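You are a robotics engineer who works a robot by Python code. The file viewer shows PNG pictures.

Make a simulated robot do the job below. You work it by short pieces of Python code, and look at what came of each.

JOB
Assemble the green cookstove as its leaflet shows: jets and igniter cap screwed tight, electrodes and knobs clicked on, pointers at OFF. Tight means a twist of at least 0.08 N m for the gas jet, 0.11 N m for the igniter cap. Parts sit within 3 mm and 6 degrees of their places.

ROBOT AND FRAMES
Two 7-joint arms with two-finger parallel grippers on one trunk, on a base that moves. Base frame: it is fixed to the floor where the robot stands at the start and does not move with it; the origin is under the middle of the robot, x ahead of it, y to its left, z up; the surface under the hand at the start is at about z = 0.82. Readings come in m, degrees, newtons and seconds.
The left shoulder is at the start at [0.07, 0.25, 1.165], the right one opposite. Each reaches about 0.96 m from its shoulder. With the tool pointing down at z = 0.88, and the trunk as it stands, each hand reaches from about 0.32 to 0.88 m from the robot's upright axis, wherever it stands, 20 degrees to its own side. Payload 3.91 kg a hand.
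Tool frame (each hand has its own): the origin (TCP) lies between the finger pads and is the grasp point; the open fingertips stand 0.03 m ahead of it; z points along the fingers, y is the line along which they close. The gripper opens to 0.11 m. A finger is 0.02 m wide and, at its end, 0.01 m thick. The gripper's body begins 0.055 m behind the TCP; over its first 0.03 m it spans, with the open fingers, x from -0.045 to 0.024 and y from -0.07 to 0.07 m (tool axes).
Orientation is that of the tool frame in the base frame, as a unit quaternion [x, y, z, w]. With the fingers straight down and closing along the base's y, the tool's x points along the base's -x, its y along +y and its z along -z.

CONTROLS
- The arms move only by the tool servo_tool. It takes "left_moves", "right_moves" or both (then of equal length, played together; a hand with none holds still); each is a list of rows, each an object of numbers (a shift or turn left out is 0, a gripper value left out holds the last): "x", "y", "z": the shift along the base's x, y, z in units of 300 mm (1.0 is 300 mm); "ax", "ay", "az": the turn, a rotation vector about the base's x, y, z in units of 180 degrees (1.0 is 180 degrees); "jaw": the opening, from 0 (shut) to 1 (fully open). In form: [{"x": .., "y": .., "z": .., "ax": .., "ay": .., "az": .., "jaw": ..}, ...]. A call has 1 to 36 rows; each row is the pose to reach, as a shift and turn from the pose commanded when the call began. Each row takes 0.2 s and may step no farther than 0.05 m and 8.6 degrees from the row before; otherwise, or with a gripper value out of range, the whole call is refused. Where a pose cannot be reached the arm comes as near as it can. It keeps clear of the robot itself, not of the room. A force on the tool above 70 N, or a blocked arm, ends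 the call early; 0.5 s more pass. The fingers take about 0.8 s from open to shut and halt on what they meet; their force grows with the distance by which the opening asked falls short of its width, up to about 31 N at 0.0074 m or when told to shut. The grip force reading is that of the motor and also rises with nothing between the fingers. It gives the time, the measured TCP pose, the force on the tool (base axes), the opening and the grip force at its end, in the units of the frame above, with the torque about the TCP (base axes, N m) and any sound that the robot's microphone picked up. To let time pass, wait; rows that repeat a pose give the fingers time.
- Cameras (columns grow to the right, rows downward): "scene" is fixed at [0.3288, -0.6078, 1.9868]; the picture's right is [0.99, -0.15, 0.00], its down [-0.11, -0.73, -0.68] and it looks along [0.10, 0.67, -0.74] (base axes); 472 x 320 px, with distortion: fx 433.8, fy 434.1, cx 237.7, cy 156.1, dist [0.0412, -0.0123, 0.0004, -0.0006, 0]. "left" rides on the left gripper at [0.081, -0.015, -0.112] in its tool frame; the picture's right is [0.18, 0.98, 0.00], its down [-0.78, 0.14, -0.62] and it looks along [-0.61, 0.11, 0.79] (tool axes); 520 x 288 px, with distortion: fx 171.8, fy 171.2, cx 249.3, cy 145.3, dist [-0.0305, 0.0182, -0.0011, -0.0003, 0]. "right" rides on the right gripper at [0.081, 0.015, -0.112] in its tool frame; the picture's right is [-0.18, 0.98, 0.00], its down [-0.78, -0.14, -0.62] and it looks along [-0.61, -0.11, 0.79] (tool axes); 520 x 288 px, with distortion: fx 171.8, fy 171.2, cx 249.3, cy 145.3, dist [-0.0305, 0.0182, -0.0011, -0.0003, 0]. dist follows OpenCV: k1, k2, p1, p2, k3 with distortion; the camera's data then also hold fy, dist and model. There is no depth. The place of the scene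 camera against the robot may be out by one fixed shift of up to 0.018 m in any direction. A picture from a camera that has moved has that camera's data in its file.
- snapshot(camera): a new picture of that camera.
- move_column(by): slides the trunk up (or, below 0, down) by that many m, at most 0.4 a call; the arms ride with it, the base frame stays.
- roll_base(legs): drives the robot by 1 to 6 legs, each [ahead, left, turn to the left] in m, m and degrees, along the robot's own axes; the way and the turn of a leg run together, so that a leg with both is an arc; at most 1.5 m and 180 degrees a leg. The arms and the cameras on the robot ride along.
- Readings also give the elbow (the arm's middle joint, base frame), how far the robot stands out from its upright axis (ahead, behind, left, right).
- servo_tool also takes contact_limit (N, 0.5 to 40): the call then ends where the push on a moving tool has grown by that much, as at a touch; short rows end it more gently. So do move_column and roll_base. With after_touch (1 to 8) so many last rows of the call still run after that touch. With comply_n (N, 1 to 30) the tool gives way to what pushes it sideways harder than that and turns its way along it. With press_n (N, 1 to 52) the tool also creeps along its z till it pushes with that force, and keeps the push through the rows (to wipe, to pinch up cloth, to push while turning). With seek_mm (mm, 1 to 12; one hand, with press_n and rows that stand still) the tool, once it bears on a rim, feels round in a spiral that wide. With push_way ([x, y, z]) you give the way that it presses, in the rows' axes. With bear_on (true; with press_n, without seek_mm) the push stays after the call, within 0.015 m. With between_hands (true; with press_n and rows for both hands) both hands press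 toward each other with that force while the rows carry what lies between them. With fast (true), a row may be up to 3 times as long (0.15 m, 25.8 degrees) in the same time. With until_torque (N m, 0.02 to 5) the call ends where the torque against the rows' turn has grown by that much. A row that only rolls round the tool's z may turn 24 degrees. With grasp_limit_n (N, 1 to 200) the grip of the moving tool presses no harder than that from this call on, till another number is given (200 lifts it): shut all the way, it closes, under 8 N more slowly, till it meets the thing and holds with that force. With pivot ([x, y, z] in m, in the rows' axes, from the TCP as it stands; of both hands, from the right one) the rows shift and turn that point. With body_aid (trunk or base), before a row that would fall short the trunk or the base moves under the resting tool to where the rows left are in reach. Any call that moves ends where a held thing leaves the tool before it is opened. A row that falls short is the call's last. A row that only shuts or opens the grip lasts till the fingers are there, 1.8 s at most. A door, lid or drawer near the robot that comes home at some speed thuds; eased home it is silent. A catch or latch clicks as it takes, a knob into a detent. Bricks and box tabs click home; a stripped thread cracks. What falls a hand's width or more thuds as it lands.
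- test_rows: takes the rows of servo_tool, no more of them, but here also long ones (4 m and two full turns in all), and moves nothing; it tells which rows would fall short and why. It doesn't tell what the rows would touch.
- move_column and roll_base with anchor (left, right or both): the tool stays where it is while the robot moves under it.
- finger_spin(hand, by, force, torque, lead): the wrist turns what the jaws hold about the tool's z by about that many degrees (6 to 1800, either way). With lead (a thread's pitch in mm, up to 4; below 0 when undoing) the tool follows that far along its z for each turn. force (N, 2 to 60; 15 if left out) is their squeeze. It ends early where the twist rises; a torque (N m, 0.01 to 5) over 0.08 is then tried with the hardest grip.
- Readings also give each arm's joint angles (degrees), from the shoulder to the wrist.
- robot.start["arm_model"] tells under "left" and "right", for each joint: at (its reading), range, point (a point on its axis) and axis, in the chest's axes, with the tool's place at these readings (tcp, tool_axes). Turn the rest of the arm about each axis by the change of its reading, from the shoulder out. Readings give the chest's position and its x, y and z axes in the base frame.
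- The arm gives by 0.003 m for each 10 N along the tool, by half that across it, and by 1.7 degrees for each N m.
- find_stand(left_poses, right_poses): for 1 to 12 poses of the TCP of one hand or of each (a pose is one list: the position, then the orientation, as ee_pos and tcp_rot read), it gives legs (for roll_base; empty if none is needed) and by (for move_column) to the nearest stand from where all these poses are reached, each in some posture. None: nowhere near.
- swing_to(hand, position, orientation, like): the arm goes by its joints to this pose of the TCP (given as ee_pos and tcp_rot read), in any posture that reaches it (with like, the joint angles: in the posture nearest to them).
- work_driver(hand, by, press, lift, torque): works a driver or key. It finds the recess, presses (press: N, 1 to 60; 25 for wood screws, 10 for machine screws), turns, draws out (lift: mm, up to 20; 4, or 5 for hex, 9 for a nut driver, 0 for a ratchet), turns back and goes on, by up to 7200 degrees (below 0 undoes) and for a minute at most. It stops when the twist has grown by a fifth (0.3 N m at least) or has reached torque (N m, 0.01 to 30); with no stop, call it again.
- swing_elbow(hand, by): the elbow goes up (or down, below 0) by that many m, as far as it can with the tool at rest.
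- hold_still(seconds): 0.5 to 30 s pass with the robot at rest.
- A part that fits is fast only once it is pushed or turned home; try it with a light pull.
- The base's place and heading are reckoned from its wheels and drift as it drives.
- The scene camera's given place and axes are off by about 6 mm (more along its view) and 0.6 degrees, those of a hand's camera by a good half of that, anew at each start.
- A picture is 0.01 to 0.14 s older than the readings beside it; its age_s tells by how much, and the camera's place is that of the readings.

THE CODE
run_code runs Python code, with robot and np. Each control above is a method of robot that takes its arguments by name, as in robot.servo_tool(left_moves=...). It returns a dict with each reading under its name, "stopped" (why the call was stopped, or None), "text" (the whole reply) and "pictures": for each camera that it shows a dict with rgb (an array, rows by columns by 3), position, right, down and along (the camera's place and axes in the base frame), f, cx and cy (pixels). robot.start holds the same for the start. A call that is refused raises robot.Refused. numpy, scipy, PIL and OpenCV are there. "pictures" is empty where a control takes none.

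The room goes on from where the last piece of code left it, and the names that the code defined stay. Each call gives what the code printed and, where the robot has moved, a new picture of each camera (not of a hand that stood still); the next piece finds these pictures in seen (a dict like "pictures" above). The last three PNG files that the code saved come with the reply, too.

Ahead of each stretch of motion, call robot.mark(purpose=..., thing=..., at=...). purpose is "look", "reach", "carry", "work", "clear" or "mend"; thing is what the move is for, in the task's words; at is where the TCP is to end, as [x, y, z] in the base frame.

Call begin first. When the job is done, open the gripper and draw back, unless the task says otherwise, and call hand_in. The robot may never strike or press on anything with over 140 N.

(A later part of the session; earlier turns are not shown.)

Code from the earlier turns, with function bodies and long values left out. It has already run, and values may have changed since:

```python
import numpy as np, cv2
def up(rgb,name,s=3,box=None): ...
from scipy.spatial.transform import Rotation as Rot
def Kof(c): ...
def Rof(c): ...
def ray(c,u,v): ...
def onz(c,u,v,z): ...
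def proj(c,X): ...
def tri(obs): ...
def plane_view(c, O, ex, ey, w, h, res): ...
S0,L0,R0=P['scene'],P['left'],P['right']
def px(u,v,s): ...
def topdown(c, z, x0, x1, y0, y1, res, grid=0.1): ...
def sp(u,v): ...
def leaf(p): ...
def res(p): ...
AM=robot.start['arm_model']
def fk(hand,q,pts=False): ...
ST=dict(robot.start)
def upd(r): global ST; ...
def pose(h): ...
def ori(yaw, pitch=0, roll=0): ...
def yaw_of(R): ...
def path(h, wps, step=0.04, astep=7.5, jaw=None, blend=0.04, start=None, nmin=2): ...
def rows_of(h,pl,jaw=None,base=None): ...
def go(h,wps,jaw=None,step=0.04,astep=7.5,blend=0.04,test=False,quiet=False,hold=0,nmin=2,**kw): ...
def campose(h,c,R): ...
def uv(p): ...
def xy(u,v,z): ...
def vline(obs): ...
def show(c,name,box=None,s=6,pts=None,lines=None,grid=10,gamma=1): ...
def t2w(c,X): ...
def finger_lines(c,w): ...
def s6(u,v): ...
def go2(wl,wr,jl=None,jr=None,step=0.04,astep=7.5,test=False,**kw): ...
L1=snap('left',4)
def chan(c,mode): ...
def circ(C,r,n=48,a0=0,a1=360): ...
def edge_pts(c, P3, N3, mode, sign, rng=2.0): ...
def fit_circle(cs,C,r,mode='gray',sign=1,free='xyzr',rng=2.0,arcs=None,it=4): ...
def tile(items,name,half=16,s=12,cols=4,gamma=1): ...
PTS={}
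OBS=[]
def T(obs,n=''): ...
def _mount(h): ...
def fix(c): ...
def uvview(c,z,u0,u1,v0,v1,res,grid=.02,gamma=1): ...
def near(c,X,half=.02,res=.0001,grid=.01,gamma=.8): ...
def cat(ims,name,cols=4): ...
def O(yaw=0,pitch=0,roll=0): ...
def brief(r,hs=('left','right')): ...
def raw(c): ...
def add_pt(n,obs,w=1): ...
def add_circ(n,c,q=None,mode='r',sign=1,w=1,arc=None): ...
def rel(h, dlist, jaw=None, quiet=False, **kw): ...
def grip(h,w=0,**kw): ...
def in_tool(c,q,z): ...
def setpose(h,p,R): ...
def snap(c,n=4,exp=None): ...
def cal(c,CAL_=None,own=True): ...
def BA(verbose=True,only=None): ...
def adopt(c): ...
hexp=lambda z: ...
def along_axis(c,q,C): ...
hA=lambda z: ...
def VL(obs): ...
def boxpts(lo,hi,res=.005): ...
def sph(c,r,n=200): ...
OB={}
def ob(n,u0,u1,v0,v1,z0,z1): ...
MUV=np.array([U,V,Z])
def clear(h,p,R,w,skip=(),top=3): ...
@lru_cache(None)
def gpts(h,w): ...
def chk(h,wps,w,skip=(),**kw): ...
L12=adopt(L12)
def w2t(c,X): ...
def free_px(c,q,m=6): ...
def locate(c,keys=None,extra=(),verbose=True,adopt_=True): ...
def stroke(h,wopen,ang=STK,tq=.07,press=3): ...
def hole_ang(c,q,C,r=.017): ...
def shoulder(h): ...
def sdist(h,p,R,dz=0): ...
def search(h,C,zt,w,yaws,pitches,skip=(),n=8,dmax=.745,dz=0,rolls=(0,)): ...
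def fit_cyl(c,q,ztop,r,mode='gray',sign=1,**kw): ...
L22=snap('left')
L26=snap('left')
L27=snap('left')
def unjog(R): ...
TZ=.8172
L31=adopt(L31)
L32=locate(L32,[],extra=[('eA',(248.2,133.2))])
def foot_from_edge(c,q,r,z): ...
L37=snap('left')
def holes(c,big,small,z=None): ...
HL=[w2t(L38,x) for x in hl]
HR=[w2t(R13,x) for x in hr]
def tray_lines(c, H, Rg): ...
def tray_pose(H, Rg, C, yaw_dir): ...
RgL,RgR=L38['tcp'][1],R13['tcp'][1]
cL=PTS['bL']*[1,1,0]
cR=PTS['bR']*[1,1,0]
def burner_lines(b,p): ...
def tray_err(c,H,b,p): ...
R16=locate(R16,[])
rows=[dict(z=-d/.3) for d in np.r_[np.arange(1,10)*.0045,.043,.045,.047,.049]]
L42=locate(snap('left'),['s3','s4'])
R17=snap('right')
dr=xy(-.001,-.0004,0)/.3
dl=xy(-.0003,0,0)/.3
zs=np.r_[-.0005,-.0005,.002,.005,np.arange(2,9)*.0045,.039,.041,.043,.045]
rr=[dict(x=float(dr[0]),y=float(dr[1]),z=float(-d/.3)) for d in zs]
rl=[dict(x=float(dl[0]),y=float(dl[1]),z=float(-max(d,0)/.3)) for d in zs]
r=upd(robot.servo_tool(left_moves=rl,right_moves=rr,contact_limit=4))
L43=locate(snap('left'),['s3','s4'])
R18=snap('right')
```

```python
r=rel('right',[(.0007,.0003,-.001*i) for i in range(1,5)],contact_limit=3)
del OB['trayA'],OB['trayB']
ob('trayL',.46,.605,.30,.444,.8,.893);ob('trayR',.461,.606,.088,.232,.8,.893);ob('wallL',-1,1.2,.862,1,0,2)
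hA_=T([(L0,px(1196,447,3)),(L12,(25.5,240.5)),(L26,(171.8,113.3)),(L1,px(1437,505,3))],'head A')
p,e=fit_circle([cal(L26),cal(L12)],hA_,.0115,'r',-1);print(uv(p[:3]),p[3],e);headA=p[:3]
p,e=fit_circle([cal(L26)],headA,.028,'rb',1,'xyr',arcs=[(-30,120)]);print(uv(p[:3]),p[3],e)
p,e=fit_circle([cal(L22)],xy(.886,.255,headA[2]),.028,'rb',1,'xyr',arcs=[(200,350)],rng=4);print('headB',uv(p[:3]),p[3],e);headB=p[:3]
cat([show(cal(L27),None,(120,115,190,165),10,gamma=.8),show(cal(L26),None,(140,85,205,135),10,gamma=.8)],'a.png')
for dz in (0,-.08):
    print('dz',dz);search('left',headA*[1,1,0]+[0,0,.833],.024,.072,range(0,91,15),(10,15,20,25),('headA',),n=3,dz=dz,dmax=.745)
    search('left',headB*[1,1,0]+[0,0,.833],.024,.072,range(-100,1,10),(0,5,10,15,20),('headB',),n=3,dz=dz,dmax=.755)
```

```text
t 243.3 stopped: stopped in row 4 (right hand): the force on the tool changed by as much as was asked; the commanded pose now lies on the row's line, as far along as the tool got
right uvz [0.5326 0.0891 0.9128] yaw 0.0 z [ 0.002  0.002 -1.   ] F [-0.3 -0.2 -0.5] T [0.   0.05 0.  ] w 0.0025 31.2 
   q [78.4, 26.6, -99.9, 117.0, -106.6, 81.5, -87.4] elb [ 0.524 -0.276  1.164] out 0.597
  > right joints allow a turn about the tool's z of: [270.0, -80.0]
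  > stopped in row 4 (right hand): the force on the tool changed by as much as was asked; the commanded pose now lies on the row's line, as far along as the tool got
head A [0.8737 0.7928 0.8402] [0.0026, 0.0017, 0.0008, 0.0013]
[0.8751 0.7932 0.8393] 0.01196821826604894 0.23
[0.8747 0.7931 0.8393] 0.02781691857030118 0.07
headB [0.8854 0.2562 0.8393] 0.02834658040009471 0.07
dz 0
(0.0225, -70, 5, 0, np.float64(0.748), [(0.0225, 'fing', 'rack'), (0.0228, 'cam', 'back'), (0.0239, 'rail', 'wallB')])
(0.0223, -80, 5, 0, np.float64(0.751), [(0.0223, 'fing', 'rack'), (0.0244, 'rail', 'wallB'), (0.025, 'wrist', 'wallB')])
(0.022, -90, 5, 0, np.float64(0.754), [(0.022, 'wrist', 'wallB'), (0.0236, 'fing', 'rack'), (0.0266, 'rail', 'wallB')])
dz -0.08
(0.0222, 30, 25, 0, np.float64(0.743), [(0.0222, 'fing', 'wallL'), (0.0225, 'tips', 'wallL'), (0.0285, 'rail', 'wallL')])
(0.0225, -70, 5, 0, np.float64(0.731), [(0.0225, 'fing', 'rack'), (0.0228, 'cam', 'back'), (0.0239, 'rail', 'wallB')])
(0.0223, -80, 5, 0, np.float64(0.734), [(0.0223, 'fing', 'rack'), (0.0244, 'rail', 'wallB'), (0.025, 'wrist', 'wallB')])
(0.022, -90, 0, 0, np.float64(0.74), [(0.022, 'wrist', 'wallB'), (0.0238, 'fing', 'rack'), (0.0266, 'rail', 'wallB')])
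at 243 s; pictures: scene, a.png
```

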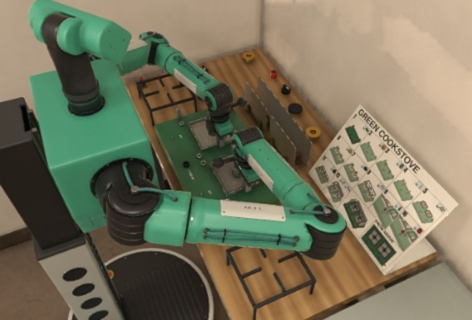

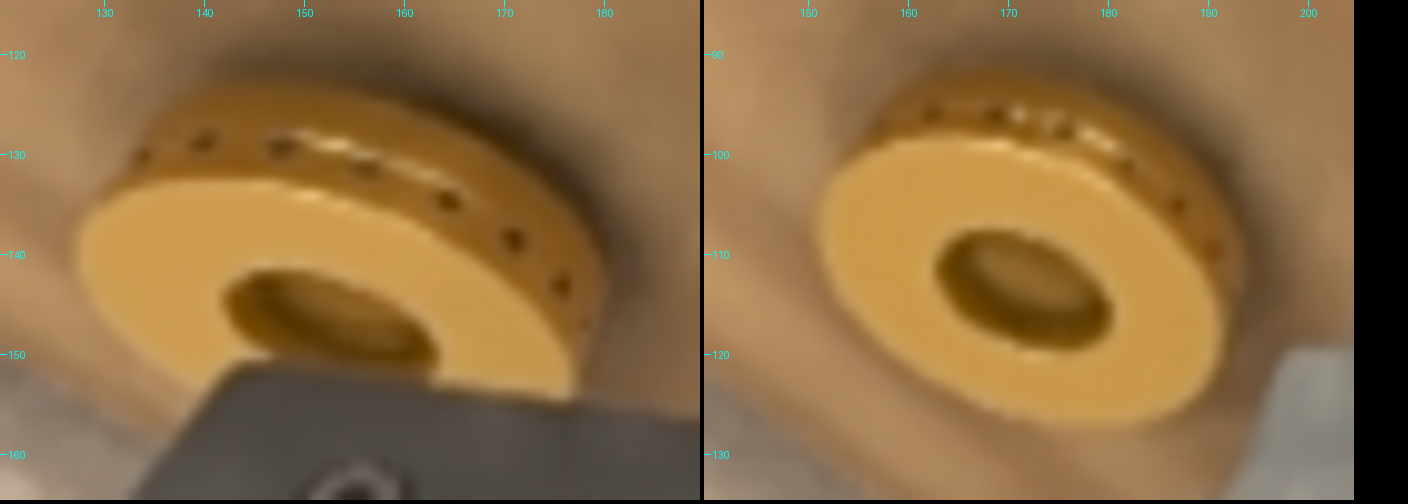

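```python
def rows_of(h,pl,jaw=None,base=None):
    p0,R0_=base or pose(h);rows=[];prev=np.zeros(3)
    for i,(p,R) in enumerate(pl):
        d=(p-p0)/.3;a=(R*R0_.inv()).as_rotvec();n=np.linalg.norm(a)
        if n>1e-6:
            alt=a*(1-2*np.pi/n)
            if np.linalg.norm(alt-prev)<np.linalg.norm(a-prev): a=alt
        prev=a;a=a/np.pi
        r=dict(x=float(d[0]),y=float(d[1]),z=float(d[2]),ax=float(a[0]),ay=float(a[1]),az=float(a[2]))
        if jaw is not None: r['jaw']=float(np.clip(jaw/0.11,0,1))
        rows.append(r)
    return rows
def run(wl=None,wr=None,jl=None,jr=None,jfrom=0,step=.04,astep=7.8,blend=.04,force=False,quiet=False,**kw):
    # tested move of one hand or both; the fingers go to their new opening from row jfrom on
    W={h:w for h,w in(('left',wl),('right',wr)) if w};J=dict(left=jl,right=jr)
    n=max(len(path(h,w,step,astep,blend=blend)) for h,w in W.items());mv={}
    for h,w in W.items():
        rows=rows_of(h,path(h,w,step,astep,blend=blend,nmin=n))
        if J[h] is not None:
            for x in rows[min(jfrom,n-1):]: x['jaw']=float(np.clip(J[h]/.11,0,1))
        mv[h+'_moves']=rows
    t=robot.test_rows(**mv)['text']
    if 'every row is in reach' not in t and not force: raise RuntimeError(t)
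    r=upd(robot.servo_tool(**mv,**kw))
    if not quiet: brief(r,tuple(W))
    return r
Rg=O(-80,8);zg=Rg.apply([0,0,1]);pg=headB*[1,1,0]+[0,0,.8305]-zg*.024
robot.mark(purpose='clear',thing='drip tray',at=(pose('left')[0]+[0,0,.07]).tolist())
r=upd(robot.servo_tool(left_moves=[dict(jaw=.016/.11)],right_moves=[dict(jaw=.016/.11)]))
pl0,Rl0=pose('left');pr0,Rr0=pose('right')
wl=[(pl0+[0,0,.075],O(-172)),(xy(.70,.285,1.05),O(-125,4)),(pg+[0,0,.195],Rg)]
wr=[(pr0+[0,0,.075],Rr0),(xy(.50,-.17,1.14),O(0))]
chk('left',wl,.072,skip=('trayL',));chk('right',wr,.016,skip=('trayR',))
robot.mark(purpose='reach',thing='burner head',at=pg.tolist())
r=run(wl,wr,jl=.074,jfrom=3)
r=upd(robot.move_column(by=-.10));brief(r)
L44=snap('left');R19=snap('right');S7=snap('scene',6)
show(L44,'l.png',s=3,grid=20,pts=[headB],gamma=.8);show(S7,'s.png',(140,70,320,240),6)
```

```text
16 rows; min clearance [(0.0063, 'fing', 'tubeL', 0), (0.0182, 'tips', 'tubeL', 1), (0.0251, 'rail', 'wallB', 15)]
11 rows; min clearance [(0.0248, 'tips', 'stove', 0), (0.0409, 'tips', 'tubeR', 1), (0.0705, 'tips', 'tubeR', 2)]
t 248.0 stopped: None
left uvz [0.8855 0.2619 1.0509] yaw -79.9 z [ 0.02  -0.132 -0.991] F [0.4 0.1 0.8] T [0.03 0.02 0.01] w 0.0745 0.1 
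   q [80.9, 14.3, -67.7, 49.5, 75.8, -93.8, -47.5] elb [0.556 0.465 1.192] out 0.414
right uvz [ 0.4992 -0.1697  1.1399] yaw 0.0 z [ 0.001  0.004 -1.   ] F [0.6 1.  0.8] T [-0.04 -0.03 -0.01] w 0.0162 0.0 
   q [98.3, 70.9, -82.6, 133.2, -77.7, 99.0, -116.5] elb [ 0.311 -0.49   1.269] out 0.414
  > left joints allow a turn about the tool's z of: [120.0, -220.0]
  > right joints allow a turn about the tool's z of: [290.0, -50.0]
t 249.8 stopped: None
left uvz [0.8841 0.2614 0.9492] yaw -79.9 z [ 0.02  -0.132 -0.991] F [-0.   1.   0.2] T [-0.01  0.   -0.01] w 0.0745 0.0 
   q [81.0, 14.1, -67.5, 49.2, 75.6, -94.0, -47.6] elb [0.556 0.465 1.089] out 0.413
right uvz [ 0.499  -0.1702  1.0403] yaw 0.0 z [ 0.002  0.002 -1.   ] F [ 0.   0.5 -0.7] T [ 0.01 -0.03 -0.02] w 0.0162 0.0 
   q [99.8, 70.9, -83.8, 133.2, -77.3, 98.8, -116.5] elb [ 0.315 -0.485  1.167] out 0.413
at 250 s; pictures: scene, right, left, l.png, s.png
```

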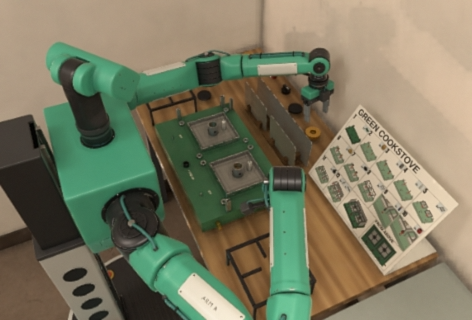

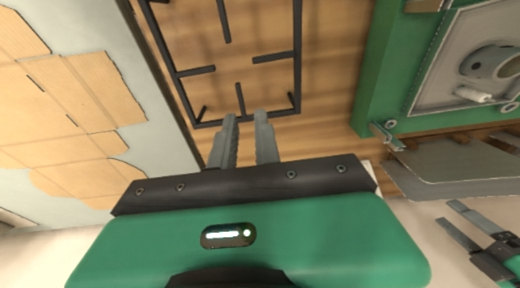

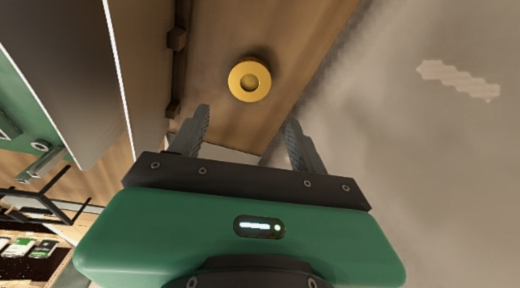

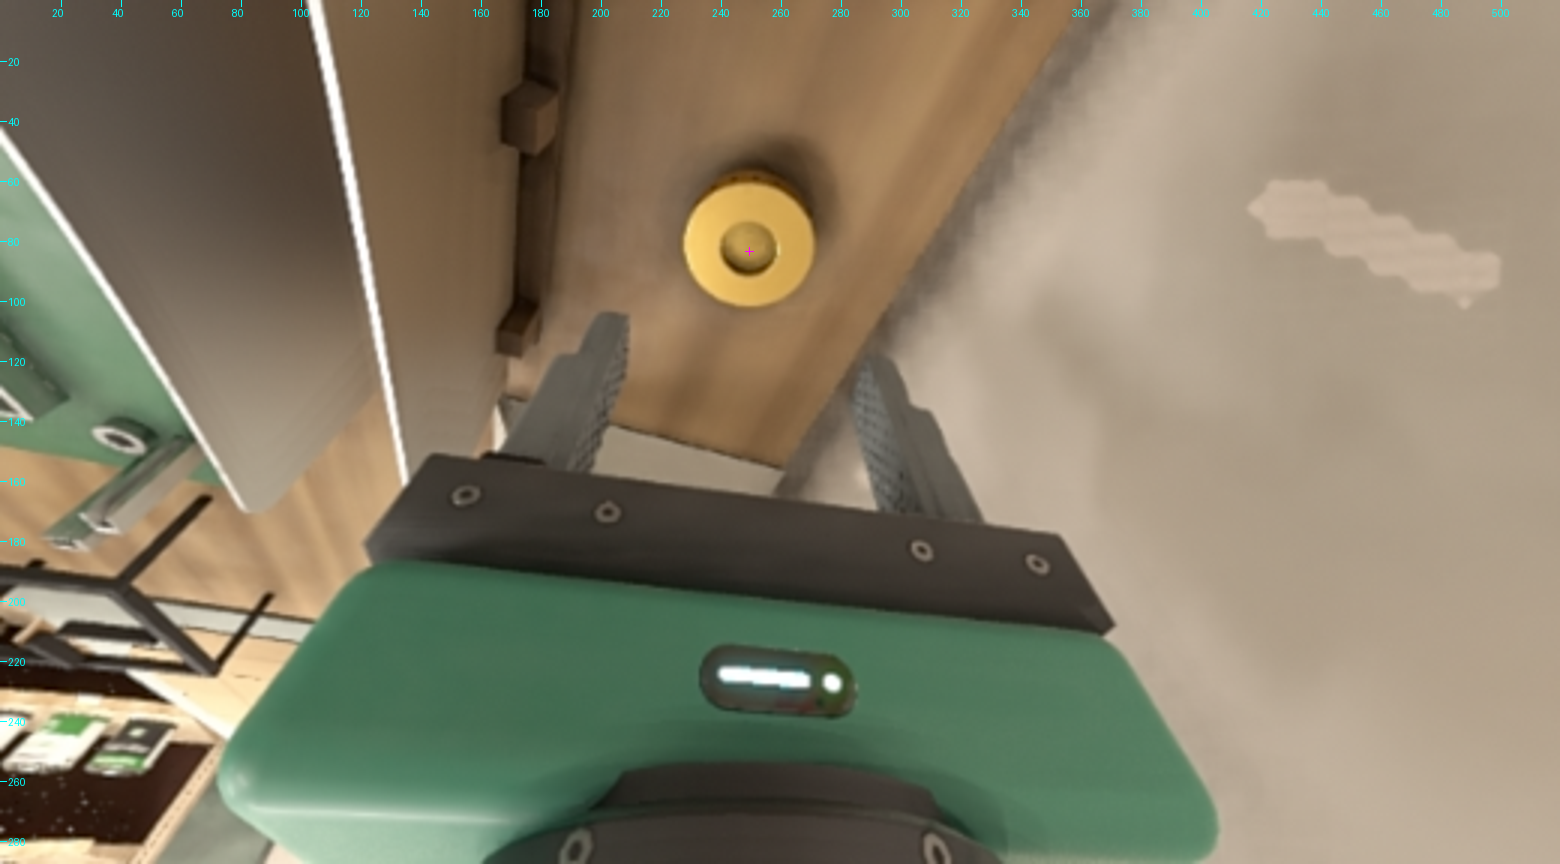

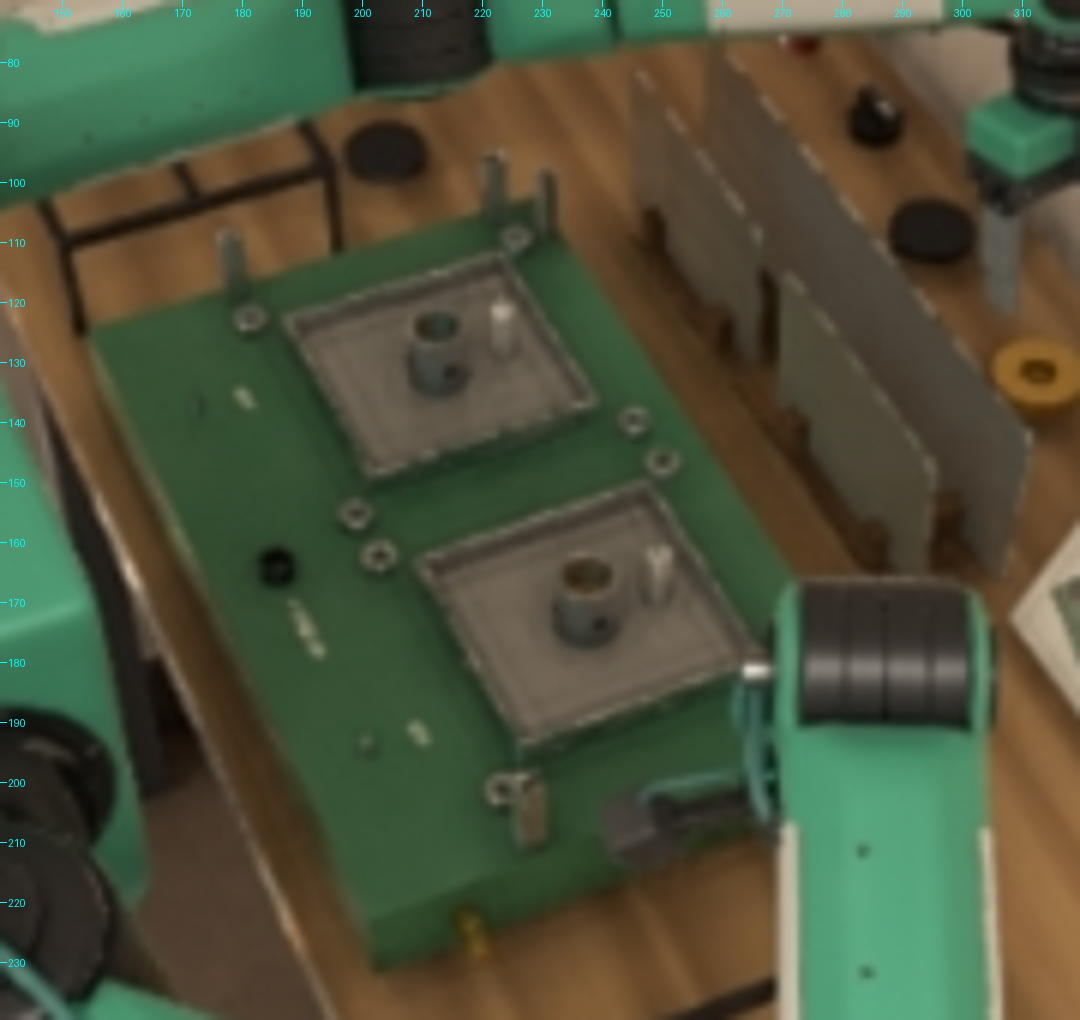

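```python
p,e=fit_circle([L44],headB,.028,'r',1,'xyr',rng=3);print(uv(p[:3]),p[3],e)
p2,e=fit_circle([L44],headB,.028,'r',1,'xyz',rng=3);print(uv(p2[:3]),e)
headB=p[:3];pg=headB*[1,1,0]+[0,0,.8305]-zg*.024;print(uv(pg))
chk('left',[(pg,Rg)],.074,skip=('headB',))
r=run([(pg+[0,0,.04],Rg),(pg,Rg)],step=.028)
r=grip('left',0,grasp_limit_n=18)
L45=snap('left')
p,e=fit_circle([L45],headB,.012,'r',-1,'xyr',rng=4);print(uv(p[:3]),p[3],e)
show(L45,'l.png',(195,75,305,165),10,lines=[circ(p[:3],.028,40,0,359.9),circ(p[:3]*[1,1,0]+[0,0,TZ],.028,40,0,359.9),circ(p[:3],p[3],40,0,359.9)],gamma=.7)
```

```text
[0.8845 0.2569 0.8393] 0.027969813816495853 0.1
[0.8845 0.2568 0.8391] 0.1
[0.8839 0.2601 0.8543]
4 rows; min clearance [(0.02, 'fing', 'rack', 3), (0.0247, 'fing', 'rack', 2), (0.0251, 'rail', 'wallB', 0)]
t 251.2 stopped: None
left uvz [0.8833 0.2598 0.8533] yaw -79.9 z [ 0.026 -0.135 -0.99 ] F [0.  0.1 0.4] T [0.01 0.01 0.  ] w 0.0745 0.0 
   q [73.8, 13.3, -68.0, 47.3, 72.1, -86.5, -49.6] elb [0.547 0.461 1.042] out 0.407
  > left joints allow a turn about the tool's z of: [120.0, -230.0]
t 252.7 stopped: None
left uvz [0.8836 0.2604 0.8538] yaw -80.2 z [ 0.027 -0.137 -0.99 ] F [0.2 0.  0.4] T [ 0.    0.01 -0.01] w 0.0551 18.3 
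   q [73.8, 13.4, -67.9, 47.3, 72.2, -86.6, -50.0] elb [0.546 0.458 1.039] out 0.408
  > left joints allow a turn about the tool's z of: [120.0, -230.0]
[0.8843 0.2575 0.8393] 0.012406530090123538 0.11
at 253 s; pictures: scene, left, l.png
```

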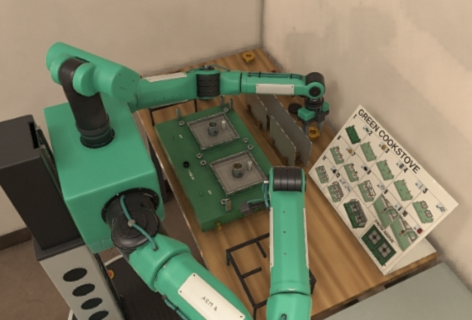

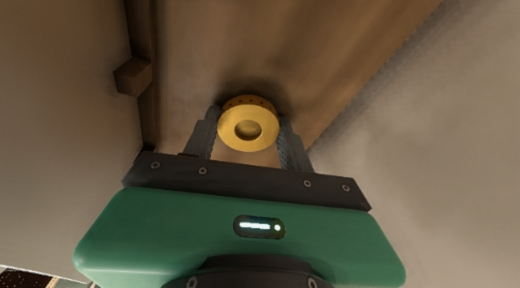

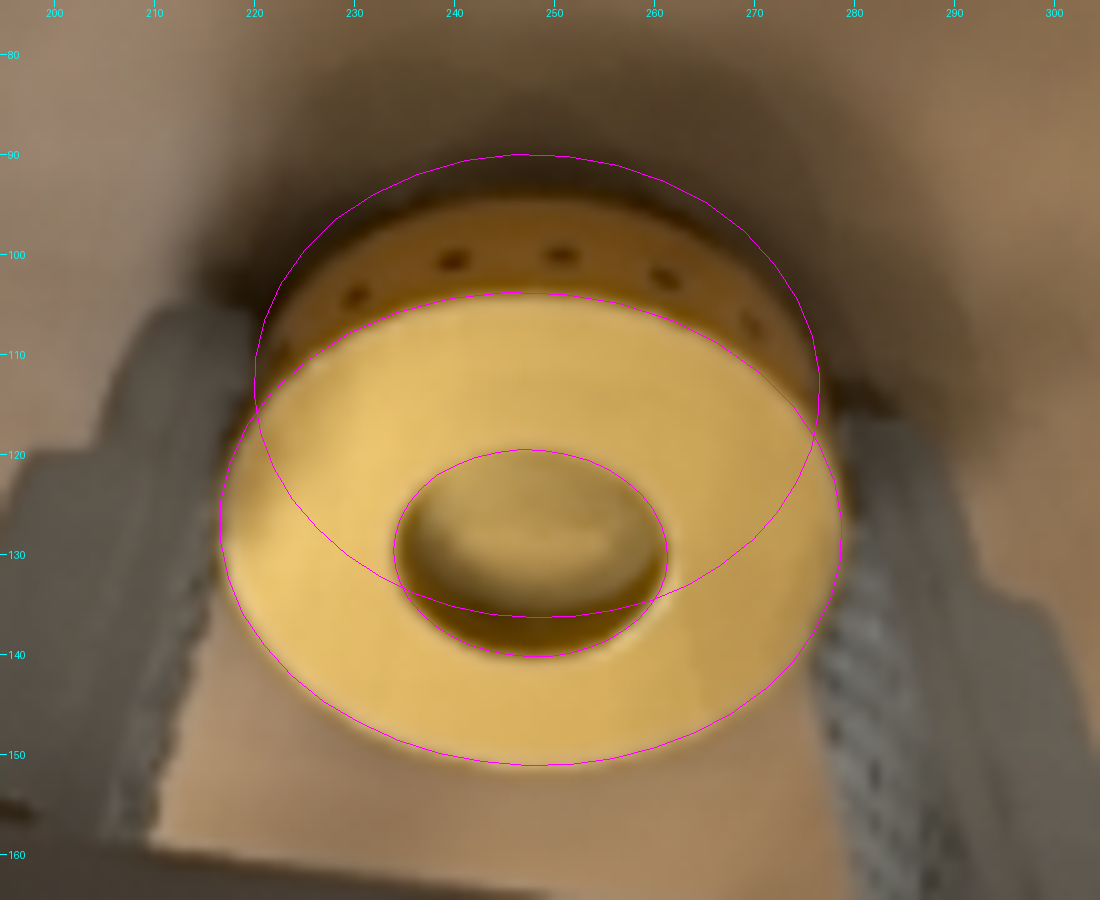

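```python
def jac(h,q):
    m=AM[h];Rm=np.eye(3);t=np.zeros(3);A=[];Pp=[]
    for i in range(7):
        a=np.array(m['axis'][i]);a=a/np.linalg.norm(a);p=np.array(m['point'][i]);Pp.append(Rm@p+t);A.append(Rm@a)
        Ri=Rot.from_rotvec(a*np.radians(q[i]-m['at'][i])).as_matrix();t=t+Rm@(p-Ri@p);Rm=Rm@Ri
    Tt=Rm@np.array(m['tcp'])+t;Aq=Rm@np.array(m['tool_axes']).T
    return Tt,Aq,np.array([np.r_[np.cross(a,Tt-p),a] for a,p in zip(A,Pp)]).T,np.array(Pp)
def sim(h,pl,q=None,chest=None):
    q=np.array(ST[h+'_joint angles'] if q is None else q,float);Ac=np.array(ST['chest axes']).T;pc=np.array(ST['chest position'] if chest is None else chest);out=[]
    rg=np.array(AM[h]['range'])
    for p,R in pl:
        pt=Ac.T@(p-pc);Rt=Ac.T@R.as_matrix()
        for it in range(25):
            Tt,Aq,J,Pp=jac(h,q);e=np.r_[pt-Tt,Rot.from_matrix(Rt@Aq.T).as_rotvec()]
            if np.linalg.norm(e)<1e-4:break
            e*=min(1,.04/np.linalg.norm(e));dq=np.degrees(np.linalg.pinv(J,1e-3)@e)
            lim=(q+dq<rg[:,0])|(q+dq>rg[:,1])
            if lim.any(): J2=J.copy();J2[:,lim]=0;dq=np.degrees(np.linalg.pinv(J2,1e-3)@e)
            q=np.clip(q+dq,rg[:,0],rg[:,1])
        out.append((q.copy(),pc+Pp@Ac.T))
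    return out
def armclear(h,S,skip=()):
    best=[]
    for i,(q,Pp) in enumerate(S):
        for nm,X,r in [('elbow',Pp[3][None],.07),('fore',Pp[3]+np.linspace(.1,.9,9)[:,None]*(Pp[5]-Pp[3]),.05),('upper',Pp[1]+np.linspace(.3,.9,6)[:,None]*(Pp[3]-Pp[1]),.06)]:
            X=X@MUV.T
            for n,(lo,hi) in OB.items():
                if n in skip: continue
                best.append((round(float(np.linalg.norm(np.maximum(np.maximum(lo-X,X-hi),0),axis=1).min()-r),3),nm,n,i))
    return sorted(best)[:2]
# replay of the tube's carry as a test of the model
pl=path('left',[(xy(.87,.158,1.03),O(-90,18)),(xy(.64,.165,1.035),O(-55,18)),(xy(.527,.166,.966),O(-38,18))],start=(xy(.868,.158,.866),O(-90,18)))
S_=sim('left',pl,[68.1,3.3,-69.1,36.3,77.6,-74.3,-62.3],np.array(ST['chest position'])+[0,0,.1]);print(S_[-1][0].round(0),uv(S_[-1][1][3]),'was [58 29 -75 128 52 -94 52] [.472 .561 1.059]')
pl=path('left',[(xy(.582,.66,1.0),O(15)),(xy(.5803,.731,.915),O(20))],start=(xy(.583,.463,1.054),O(0)))
S_=sim('left',pl,[57.8,62,-51.1,120,81.5,-105.5,51.8],np.array(ST['chest position'])+[0,0,.1]);print(S_[-1][0].round(0),uv(S_[-1][1][3]),'was [38 81 -52 94 82 -77 31] [.219 .777 1.195]')
ht=w2t(L45,p[:3]);Rp=Rot.from_euler('z',45,degrees=True)*L45['tcp'][1]
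HTOP=.9342
pp=cR+[0,0,HTOP]-Rp.apply(ht);p0,R0p=pose('left')
wps=[(p0+[0,0,.16],R0p),(xy(.66,.2,1.02),O(-52,8)),(pp+[0,0,.05],Rp),(pp+[0,0,.022],Rp)]
pl=chk('left',wps,.055,skip=('headB',),blend=.03);S_=sim('left',pl);print(S_[-1][0].round(0),uv(S_[-1][1][3]),armclear('left',S_))
```

```text
[ 57.  29. -74. 128.  52. -95.  50.] [0.4681 0.5605 1.0531] was [58 29 -75 128 52 -94 52] [.472 .561 1.059]
[ 40.  81. -54.  93.  83. -77.  30.] [0.2228 0.7729 1.1935] was [38 81 -52 94 82 -77 31] [.219 .777 1.195]
15 rows; min clearance [(0.0172, 'tips', 'tubeR', 14), (0.0263, 'rail', 'wallB', 0), (0.0263, 'rail', 'wallB', 1)]
[  68.   23.  -65.  124.   74. -110.   57.] [0.5182 0.5175 1.013 ] [(0.04, 'elbow', 'pFL', 14), (0.044, 'upper', 'pFL', 14)]
at 253 s; pictures: none, as the robot has not moved
```

```python
del OB['headB']
robot.mark(purpose='carry',thing='burner head',at=pp.tolist())
r=run(wps,blend=.03)
L46=locate(snap('left'));print(uv(t2w(L46,ht)))
show(L46,'l.png',(195,55,305,165),9,lines=[circ(t2w(L46,ht),.028,40,0,359.9),circ(cR+[0,0,.9188],.018,40,0,359.9),circ(cR+[0,0,.88],.018,40,0,359.9)],gamma=.7)
```

```text
t 256.2 stopped: None
left uvz [0.5302 0.1633 0.9723] yaw -35.0 z [ 0.112 -0.08  -0.99 ] F [ 1.   0.1 -1. ] T [-0.04  0.02 -0.04] w 0.0551 18.4 
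   q [81.2, 25.9, -77.5, 124.1, 81.0, -97.7, 60.9] elb [0.53  0.541 1.089] out 0.478
  > left joints allow a turn about the tool's z of: [230.0, -110.0]
located ['s2', 's3', 's4', 's8'] shift mm [ 0.2 -0.1 -0.4] res 0.09
[0.5332 0.1613 0.957 ]
at 256 s; pictures: scene, left, l.png
```

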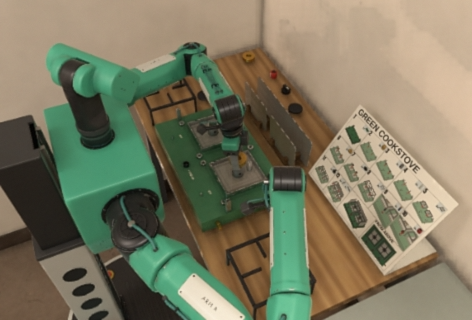

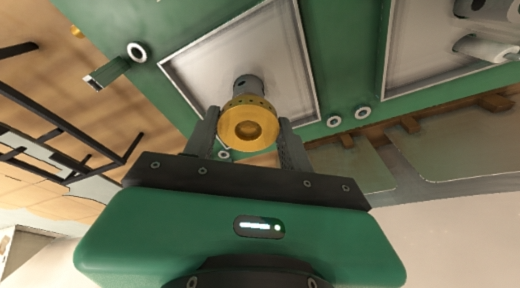

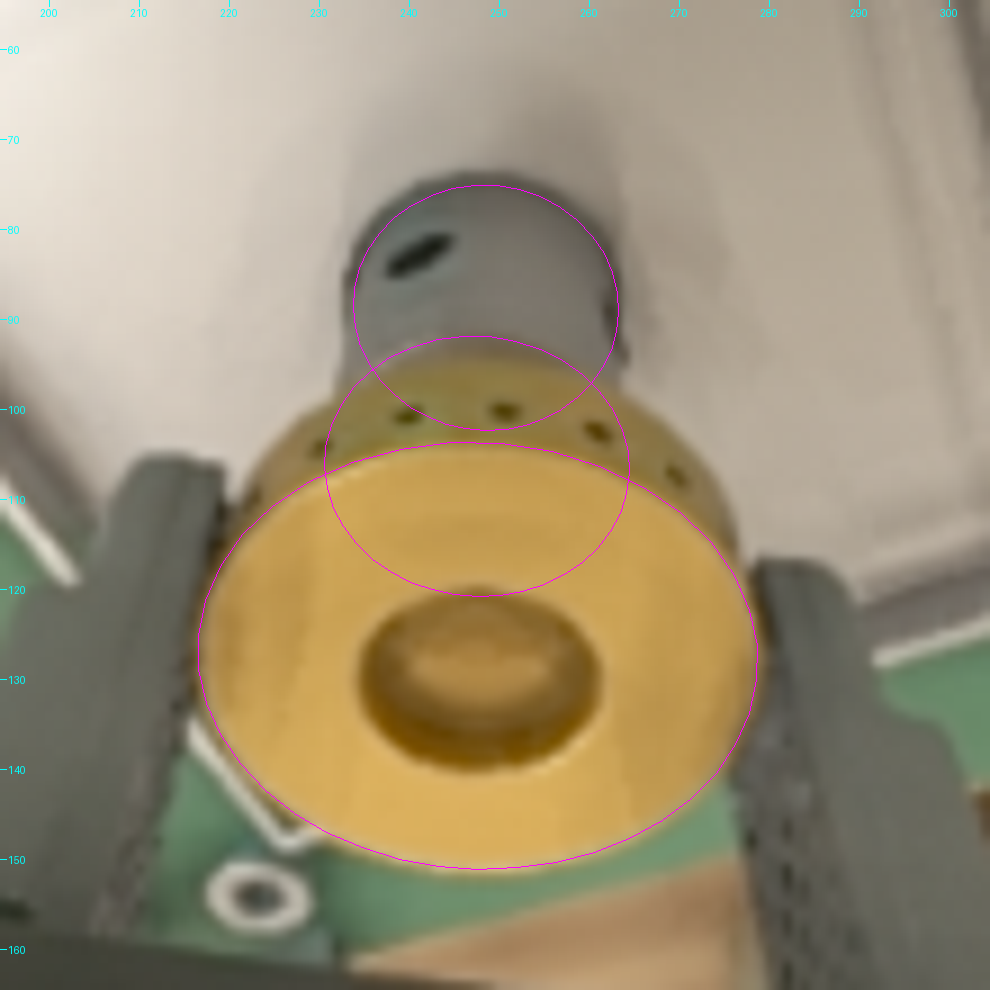

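```python
def seat(h,ft,C,zhover,depth,keys=None,lim=3,stepz=.002):
    # go to zhover over C (ft: the held point in the tool), look, then sink with a touch limit
    c=locate(snap(h),keys,verbose=False);d=uv(np.array([C[0],C[1],zhover])-t2w(c,ft));n=max(2,int(np.ceil(abs(d[2])/.008)))
    rel(h,[(d[0],d[1],d[2]*(i+1)/n) for i in range(n)],quiet=True)
    c=locate(snap(h),keys);d=uv(C-t2w(c,ft));print('off mm',(d*1000).round(1))
    r=rel(h,[(d[0],d[1],-stepz*i) for i in range(1,int(np.ceil(depth/stepz))+1)],contact_limit=lim)
    c=locate(snap(h),keys);print('held point',uv(t2w(c,ft)));return c
tR=xy(.5328,.1597,HTOP)
L47=seat('left',ht,tR,.945,.018)
```

```text
located ['s2', 's3'] shift mm [-0.1  0.8  0.1] res 0.15
off mm [  0.1   0.5 -11.1]
t 258.9 stopped: stopped in row 8 (left hand): the force on the tool changed by as much as was asked; the commanded pose now lies on the row's line, as far along as the tool got
left uvz [0.5293 0.1615 0.948 ] yaw -35.0 z [ 0.112 -0.08  -0.99 ] F [ 0.6  1.1 -0.7] T [0.03 0.   0.  ] w 0.0551 19.0 
   q [79.1, 25.9, -79.4, 124.1, 77.9, -96.3, 60.7] elb [0.526 0.538 1.074] out 0.476
  > left joints allow a turn about the tool's z of: [230.0, -110.0]
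  > stopped in row 8 (left hand): the force on the tool changed by as much as was asked; the commanded pose now lies on the row's line, as far along as the tool got
located ['s2', 's3', 's8'] shift mm [-0.2  0.3 -0.1] res 0.03
held point [0.5327 0.1588 0.9338]
at 259 s; pictures: scene, left
```

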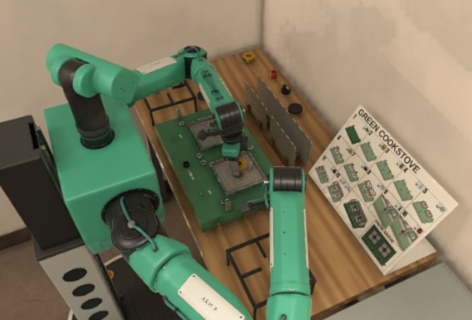

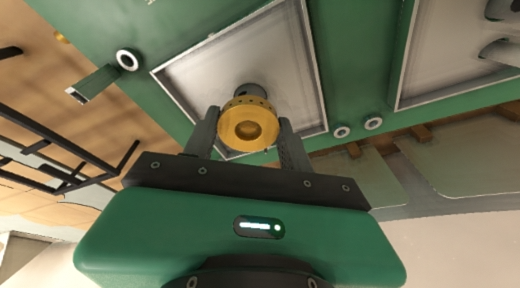

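```python
ob('headR',.504,.562,.131,.189,.918,.935)
headA=xy(.8748,.7931,.8393)
Rg=O(32,24);zg=Rg.apply([0,0,1]);pg=headA*[1,1,0]+[0,0,.832]-zg*.0265;print(uv(pg),sdist('left',pg,Rg),'lowest',min((pg+Rg.apply([s*.01,0,.034]))[2] for s in(-1,1)))
p0,R0p=pose('left')
wps=[(p0+[0,0,.06],R0p),(xy(.66,.55,1.015),O(5,16)),(pg-zg*.11,Rg),(pg-zg*.065,Rg)]
pl=chk('left',wps,.072,skip=('headR','tubeR'),blend=.05);S_=sim('left',pl+[(pg,Rg)]);print(S_[-1][0].round(0),uv(S_[-1][1][3]),armclear('left',S_))
robot.mark(purpose='clear',thing='burner head',at=(p0+[0,0,.06]).tolist())
r=grip('left',.072,quiet=True)
robot.mark(purpose='reach',thing='burner head',at=pg.tolist())
r=run(wps,blend=.05,step=.045)
L48=snap('left')
p,e=fit_circle([L48],headA,.012,'r',-1,'xyr',rng=4);print(uv(p[:3]),p[3],e)
show(L48,'l.png',s=3,grid=20,lines=[circ(p[:3],.028,40,0,359.9)],gamma=.8)
```

```text
[0.8657 0.7874 0.8562] 0.7420845475341592 lowest 0.8210810426369224
21 rows; min clearance [(0.0219, 'tips', 'elR', 0), (0.0375, 'fing', 'wallL', 20), (0.0413, 'fing', 'wallL', 19)]
[ 73.  47. -71.  38.  68. -63.  24.] [0.4417 0.6586 1.0647] [(0.041, 'elbow', 'wallL', 12), (0.042, 'elbow', 'wallL', 11)]
t 264.3 stopped: None
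left uvz [0.8447 0.7701 0.9156] yaw 31.7 z [ 0.349  0.215 -0.912] F [ 1.1 -0.2  0.7] T [ 0.02 -0.01 -0.01] w 0.072 0.0 
   q [74.1, 54.4, -67.8, 54.8, 64.7, -71.1, 31.8] elb [0.406 0.699 1.083] out 0.687
  > left joints allow a turn about the tool's z of: [200.0, -140.0]
[0.8763 0.7942 0.8393] 0.012202218644557242 0.1
at 264 s; pictures: scene, left, l.png
```

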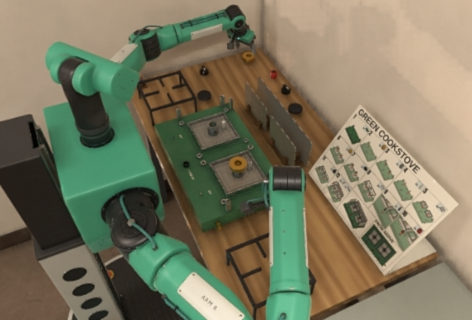

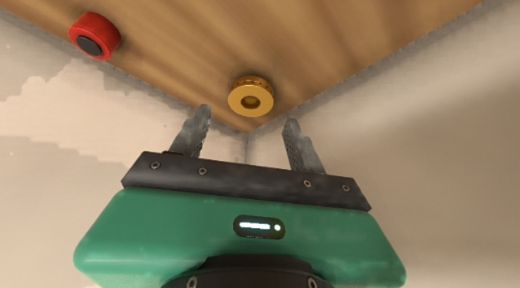

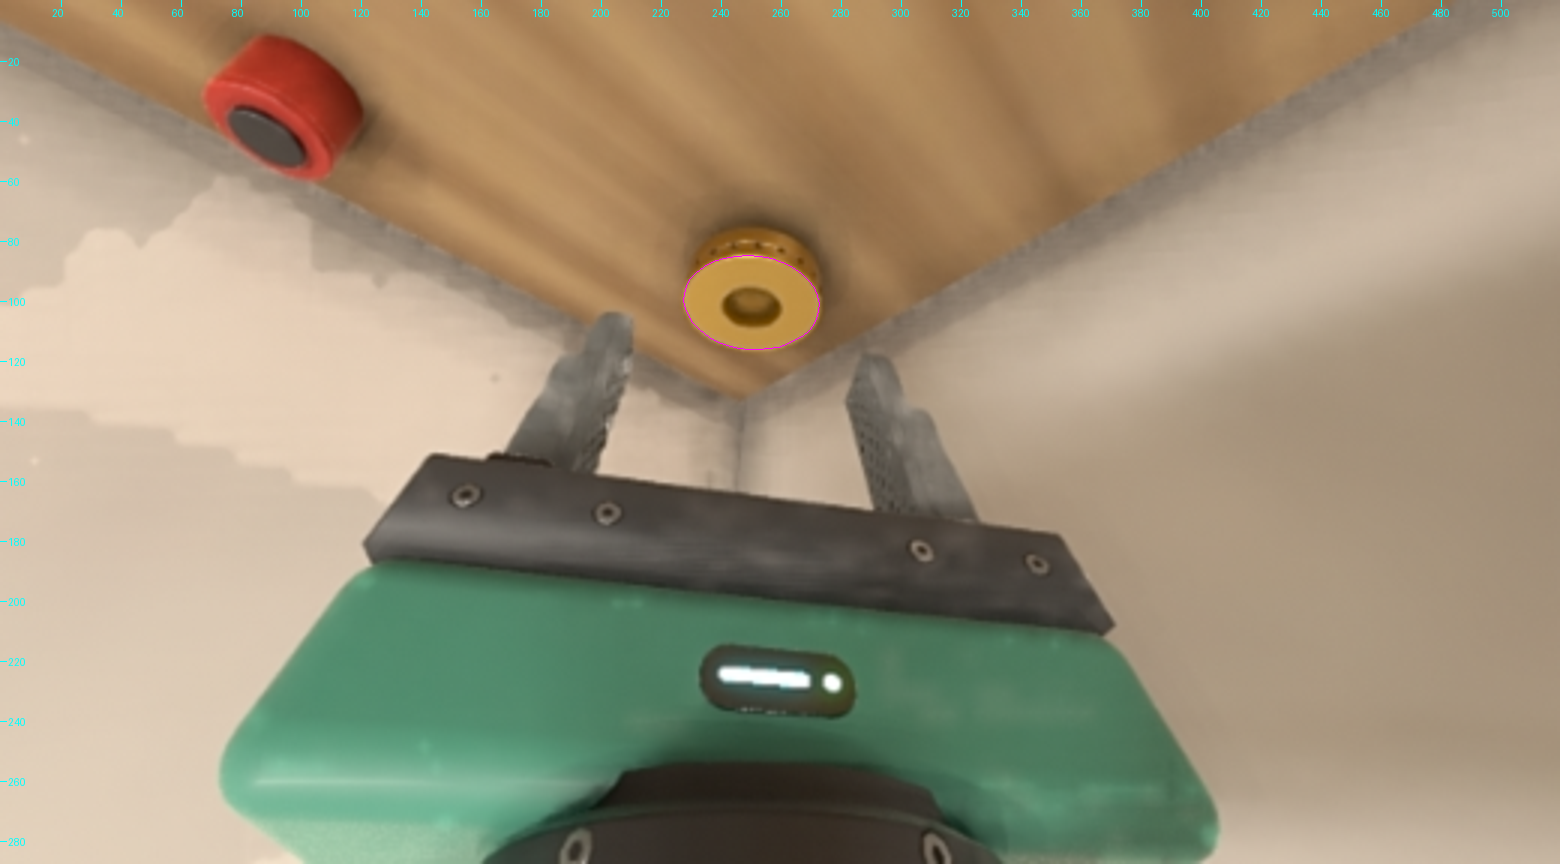

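```python
headA=p[:3];pg=headA*[1,1,0]+[0,0,.8315]-zg*.0265
r=run([(pg,Rg)],step=.025,quiet=True)
r=grip('left',0,grasp_limit_n=18)
L49=snap('left')
p,e=fit_circle([L49],headA,.0123,'r',-1,'xy',rng=4);print(uv(p[:3]),p[3],e)
p2,e=fit_circle([L49],p[:3],.028,'r',1,'xyz',rng=2);print(uv(p2[:3]),e)
ht=w2t(L49,p[:3]);print(ht)
p0,R0p=pose('left')
for turn in (-60,-72,-80):
    Rp=Rot.from_euler('z',turn,degrees=True)*L49['tcp'][1];pp=cL+[0,0,HTOP]-Rp.apply(ht)
    wps=[(p0+[0,0,.02]-zg*.06,R0p),(xy(.68,.6,1.0),O(32+turn*.5,24)),(pp+[0,0,.05],Rp),(pp+[0,0,.022],Rp)]
    pl=chk('left',wps,.055,skip=('headA',));S_=sim('left',pl+[(pp,Rp)]);print(turn,S_[-1][0].round(0),uv(S_[-1][1][3]),armclear('left',S_),clear('left',pp,Rp,.07,skip=('tubeL',)))
```

```text
t 267.1 stopped: None
left uvz [0.8681 0.7904 0.8561] yaw 32.3 z [ 0.342  0.218 -0.914] F [-0.5 -0.5  1.2] T [-0.01 -0.01  0.  ] w 0.0552 18.6 
   q [72.9, 47.3, -69.4, 39.0, 66.8, -63.8, 24.8] elb [0.438 0.664 1.059] out 0.703
  > left joints allow a turn about the tool's z of: [190.0, -150.0]
[0.8765 0.7961 0.8393] 0.0123 0.12
[0.8746 0.7947 0.8408] 0.19
[-0.0033  0.0001  0.0191]
17 rows; min clearance [(0.0184, 'tips', 'tubeL', 16), (0.0305, 'rail', 'wallL', 0), (0.0358, 'tips', 'tubeL', 15)]
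-60 [ 69.  70. -71. 142.  69. -77.  43.] [0.3101 0.7521 1.0939] [(0.024, 'elbow', 'wallL', 9), (0.024, 'elbow', 'wallL', 10)] [(0.0214, 'tips', 'elL'), (0.0231, 'tips', 'trayL'), (0.0368, 'fing', 'elL')]
17 rows; min clearance [(0.0186, 'tips', 'tubeL', 16), (0.0304, 'rail', 'wallL', 0), (0.0358, 'tips', 'tubeL', 15)]
-72 [ 69.  72. -70. 140.  75. -73.  28.] [0.2977 0.7572 1.0975] [(0.022, 'elbow', 'wallL', 10), (0.022, 'elbow', 'wallL', 11)] [(0.014, 'tips', 'elL'), (0.0231, 'tips', 'trayL'), (0.0316, 'fing', 'elL')]
17 rows; min clearance [(0.0189, 'tips', 'tubeL', 16), (0.0304, 'rail', 'wallL', 0), (0.036, 'tips', 'tubeL', 15)]
-80 [ 68.  73. -70. 138.  79. -71.  17.] [0.2927 0.7591 1.0989] [(0.022, 'elbow', 'wallL', 10), (0.022, 'elbow', 'wallL', 11)] [(0.009, 'tips', 'elL'), (0.0231, 'tips', 'trayL'), (0.0285, 'fing', 'elL')]
at 267 s; pictures: scene, left
```

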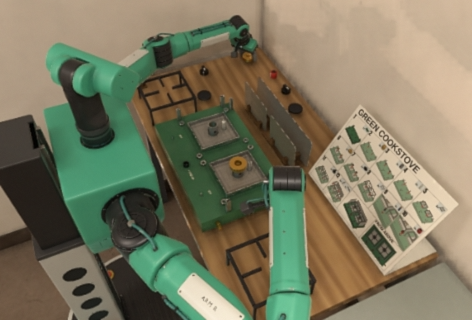

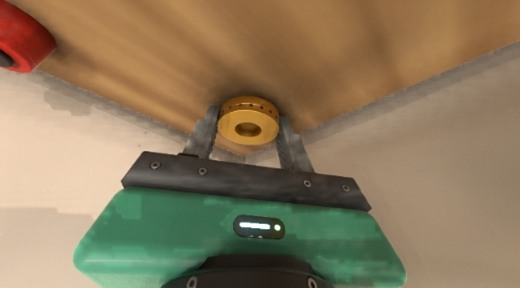

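```python
ht=w2t(L49,(p[:3]+p2[:3])/2)
Rp=Rot.from_euler('z',-72,degrees=True)*L49['tcp'][1];pp=cL+[0,0,HTOP]-Rp.apply(ht)
wps=[(p0+[0,0,.02]-zg*.06,R0p),(xy(.68,.6,1.0),O(-4,24)),(pp+[0,0,.05],Rp),(pp+[0,0,.022],Rp)]
del OB['headA']
robot.mark(purpose='carry',thing='burner head',at=pp.tolist())
r=run(wps)
L50=locate(snap('left'));print(uv(t2w(L50,ht)))
show(L50,'l.png',(195,55,305,165),9,lines=[circ(t2w(L50,ht),.028,40,0,359.9),circ(cL+[0,0,.9188],.018,40,0,359.9),circ(cL+[0,0,.88],.018,40,0,359.9)],gamma=.7)
```

```text
t 270.9 stopped: None
left uvz [0.5233 0.3776 0.973 ] yaw -39.5 z [ 0.316 -0.258 -0.913] F [ 0.   0.1 -0.7] T [-0.    0.02 -0.01] w 0.0552 17.9 
   q [72.7, 71.9, -69.2, 140.6, 78.2, -75.6, 28.8] elb [0.299 0.758 1.104] out 0.697
  > left joints allow a turn about the tool's z of: [200.0, -140.0]
located ['s1', 's2', 's6', 's7', 's8'] shift mm [-0.6  0.8 -0.6] res 0.9899999999999999
[0.5312 0.3727 0.9563]
at 271 s; pictures: scene, left, l.png
```

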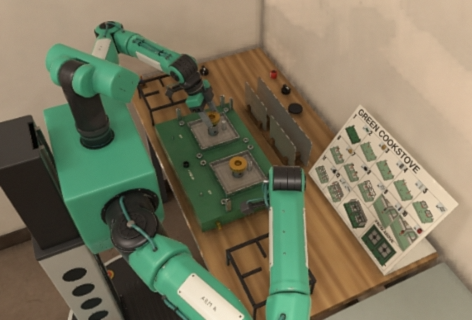

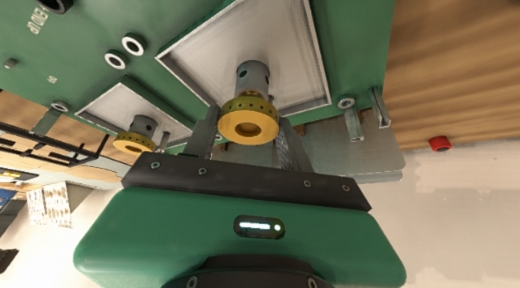

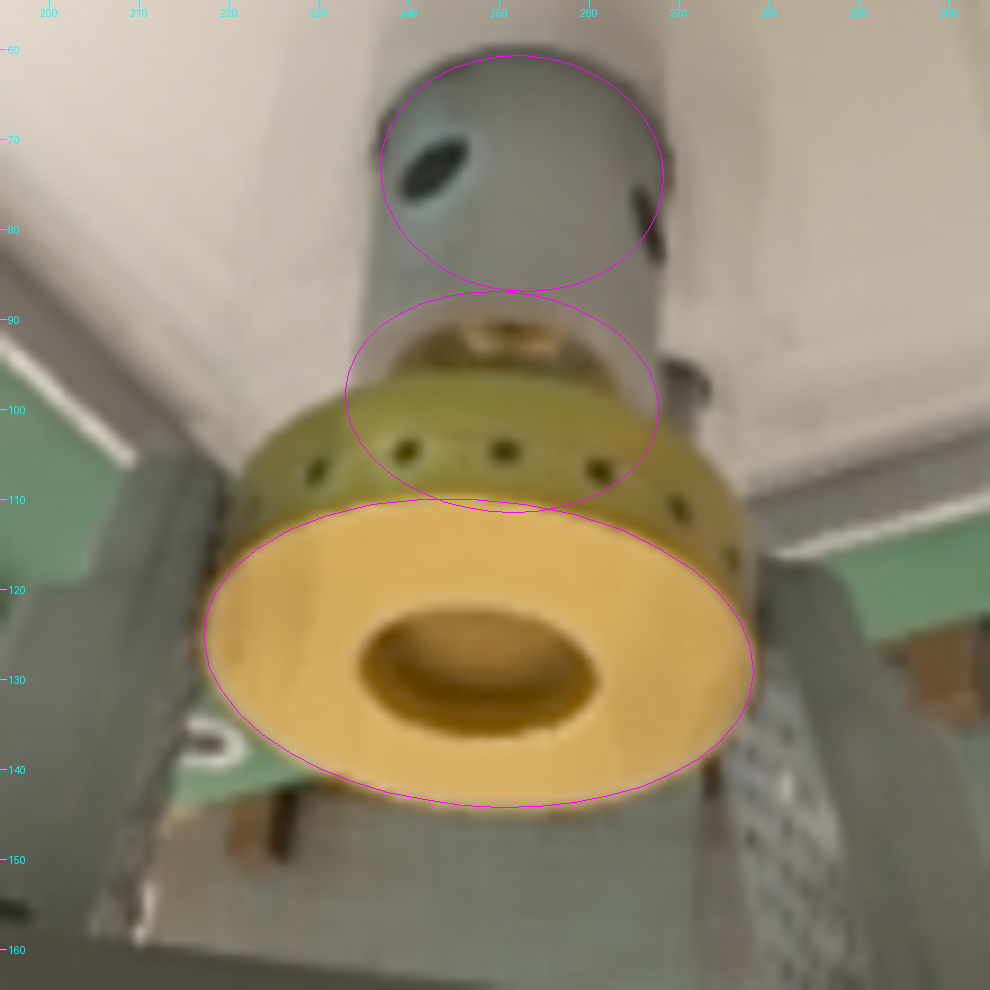

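```python
OBS[:]=[o for o in OBS if not(o[1] is raw(L50) and o[0] in('s2','s8'))]
tL=xy(.5321,.372,HTOP)
L51=seat('left',ht,tL,.945,.018,keys=['s1','s6','s7'])
cat([show(cal(L31),None,(285,35,360,110),7,gamma=.5),show(cal(L32),None,(298,48,378,128),7,gamma=.5),show(cal(L37),None,(0,115,75,190),7,gamma=.5)],'a.png')
```

```text
located ['s1', 's6', 's7'] shift mm [-0.7  0.6  0.1] res 0.3
off mm [ -0.3  -0.2 -10.5]
t 273.9 stopped: stopped in row 8 (left hand): the force on the tool changed by as much as was asked; the commanded pose now lies on the row's line, as far along as the tool got
left uvz [0.5248 0.3769 0.9496] yaw -39.5 z [ 0.316 -0.258 -0.913] F [ 0.5 -0.5 -1.3] T [-0.   -0.01 -0.01] w 0.0552 18.0 
   q [69.8, 71.9, -70.8, 140.4, 74.3, -73.5, 28.9] elb [0.302 0.76  1.097] out 0.697
  > left joints allow a turn about the tool's z of: [200.0, -140.0]
  > stopped in row 8 (left hand): the force on the tool changed by as much as was asked; the commanded pose now lies on the row's line, as far along as the tool got
located ['s1', 's6', 's7'] shift mm [-0.2  1.  -0.3] res 0.39
held point [0.5321 0.3722 0.9338]
at 274 s; pictures: scene, left, a.png
```

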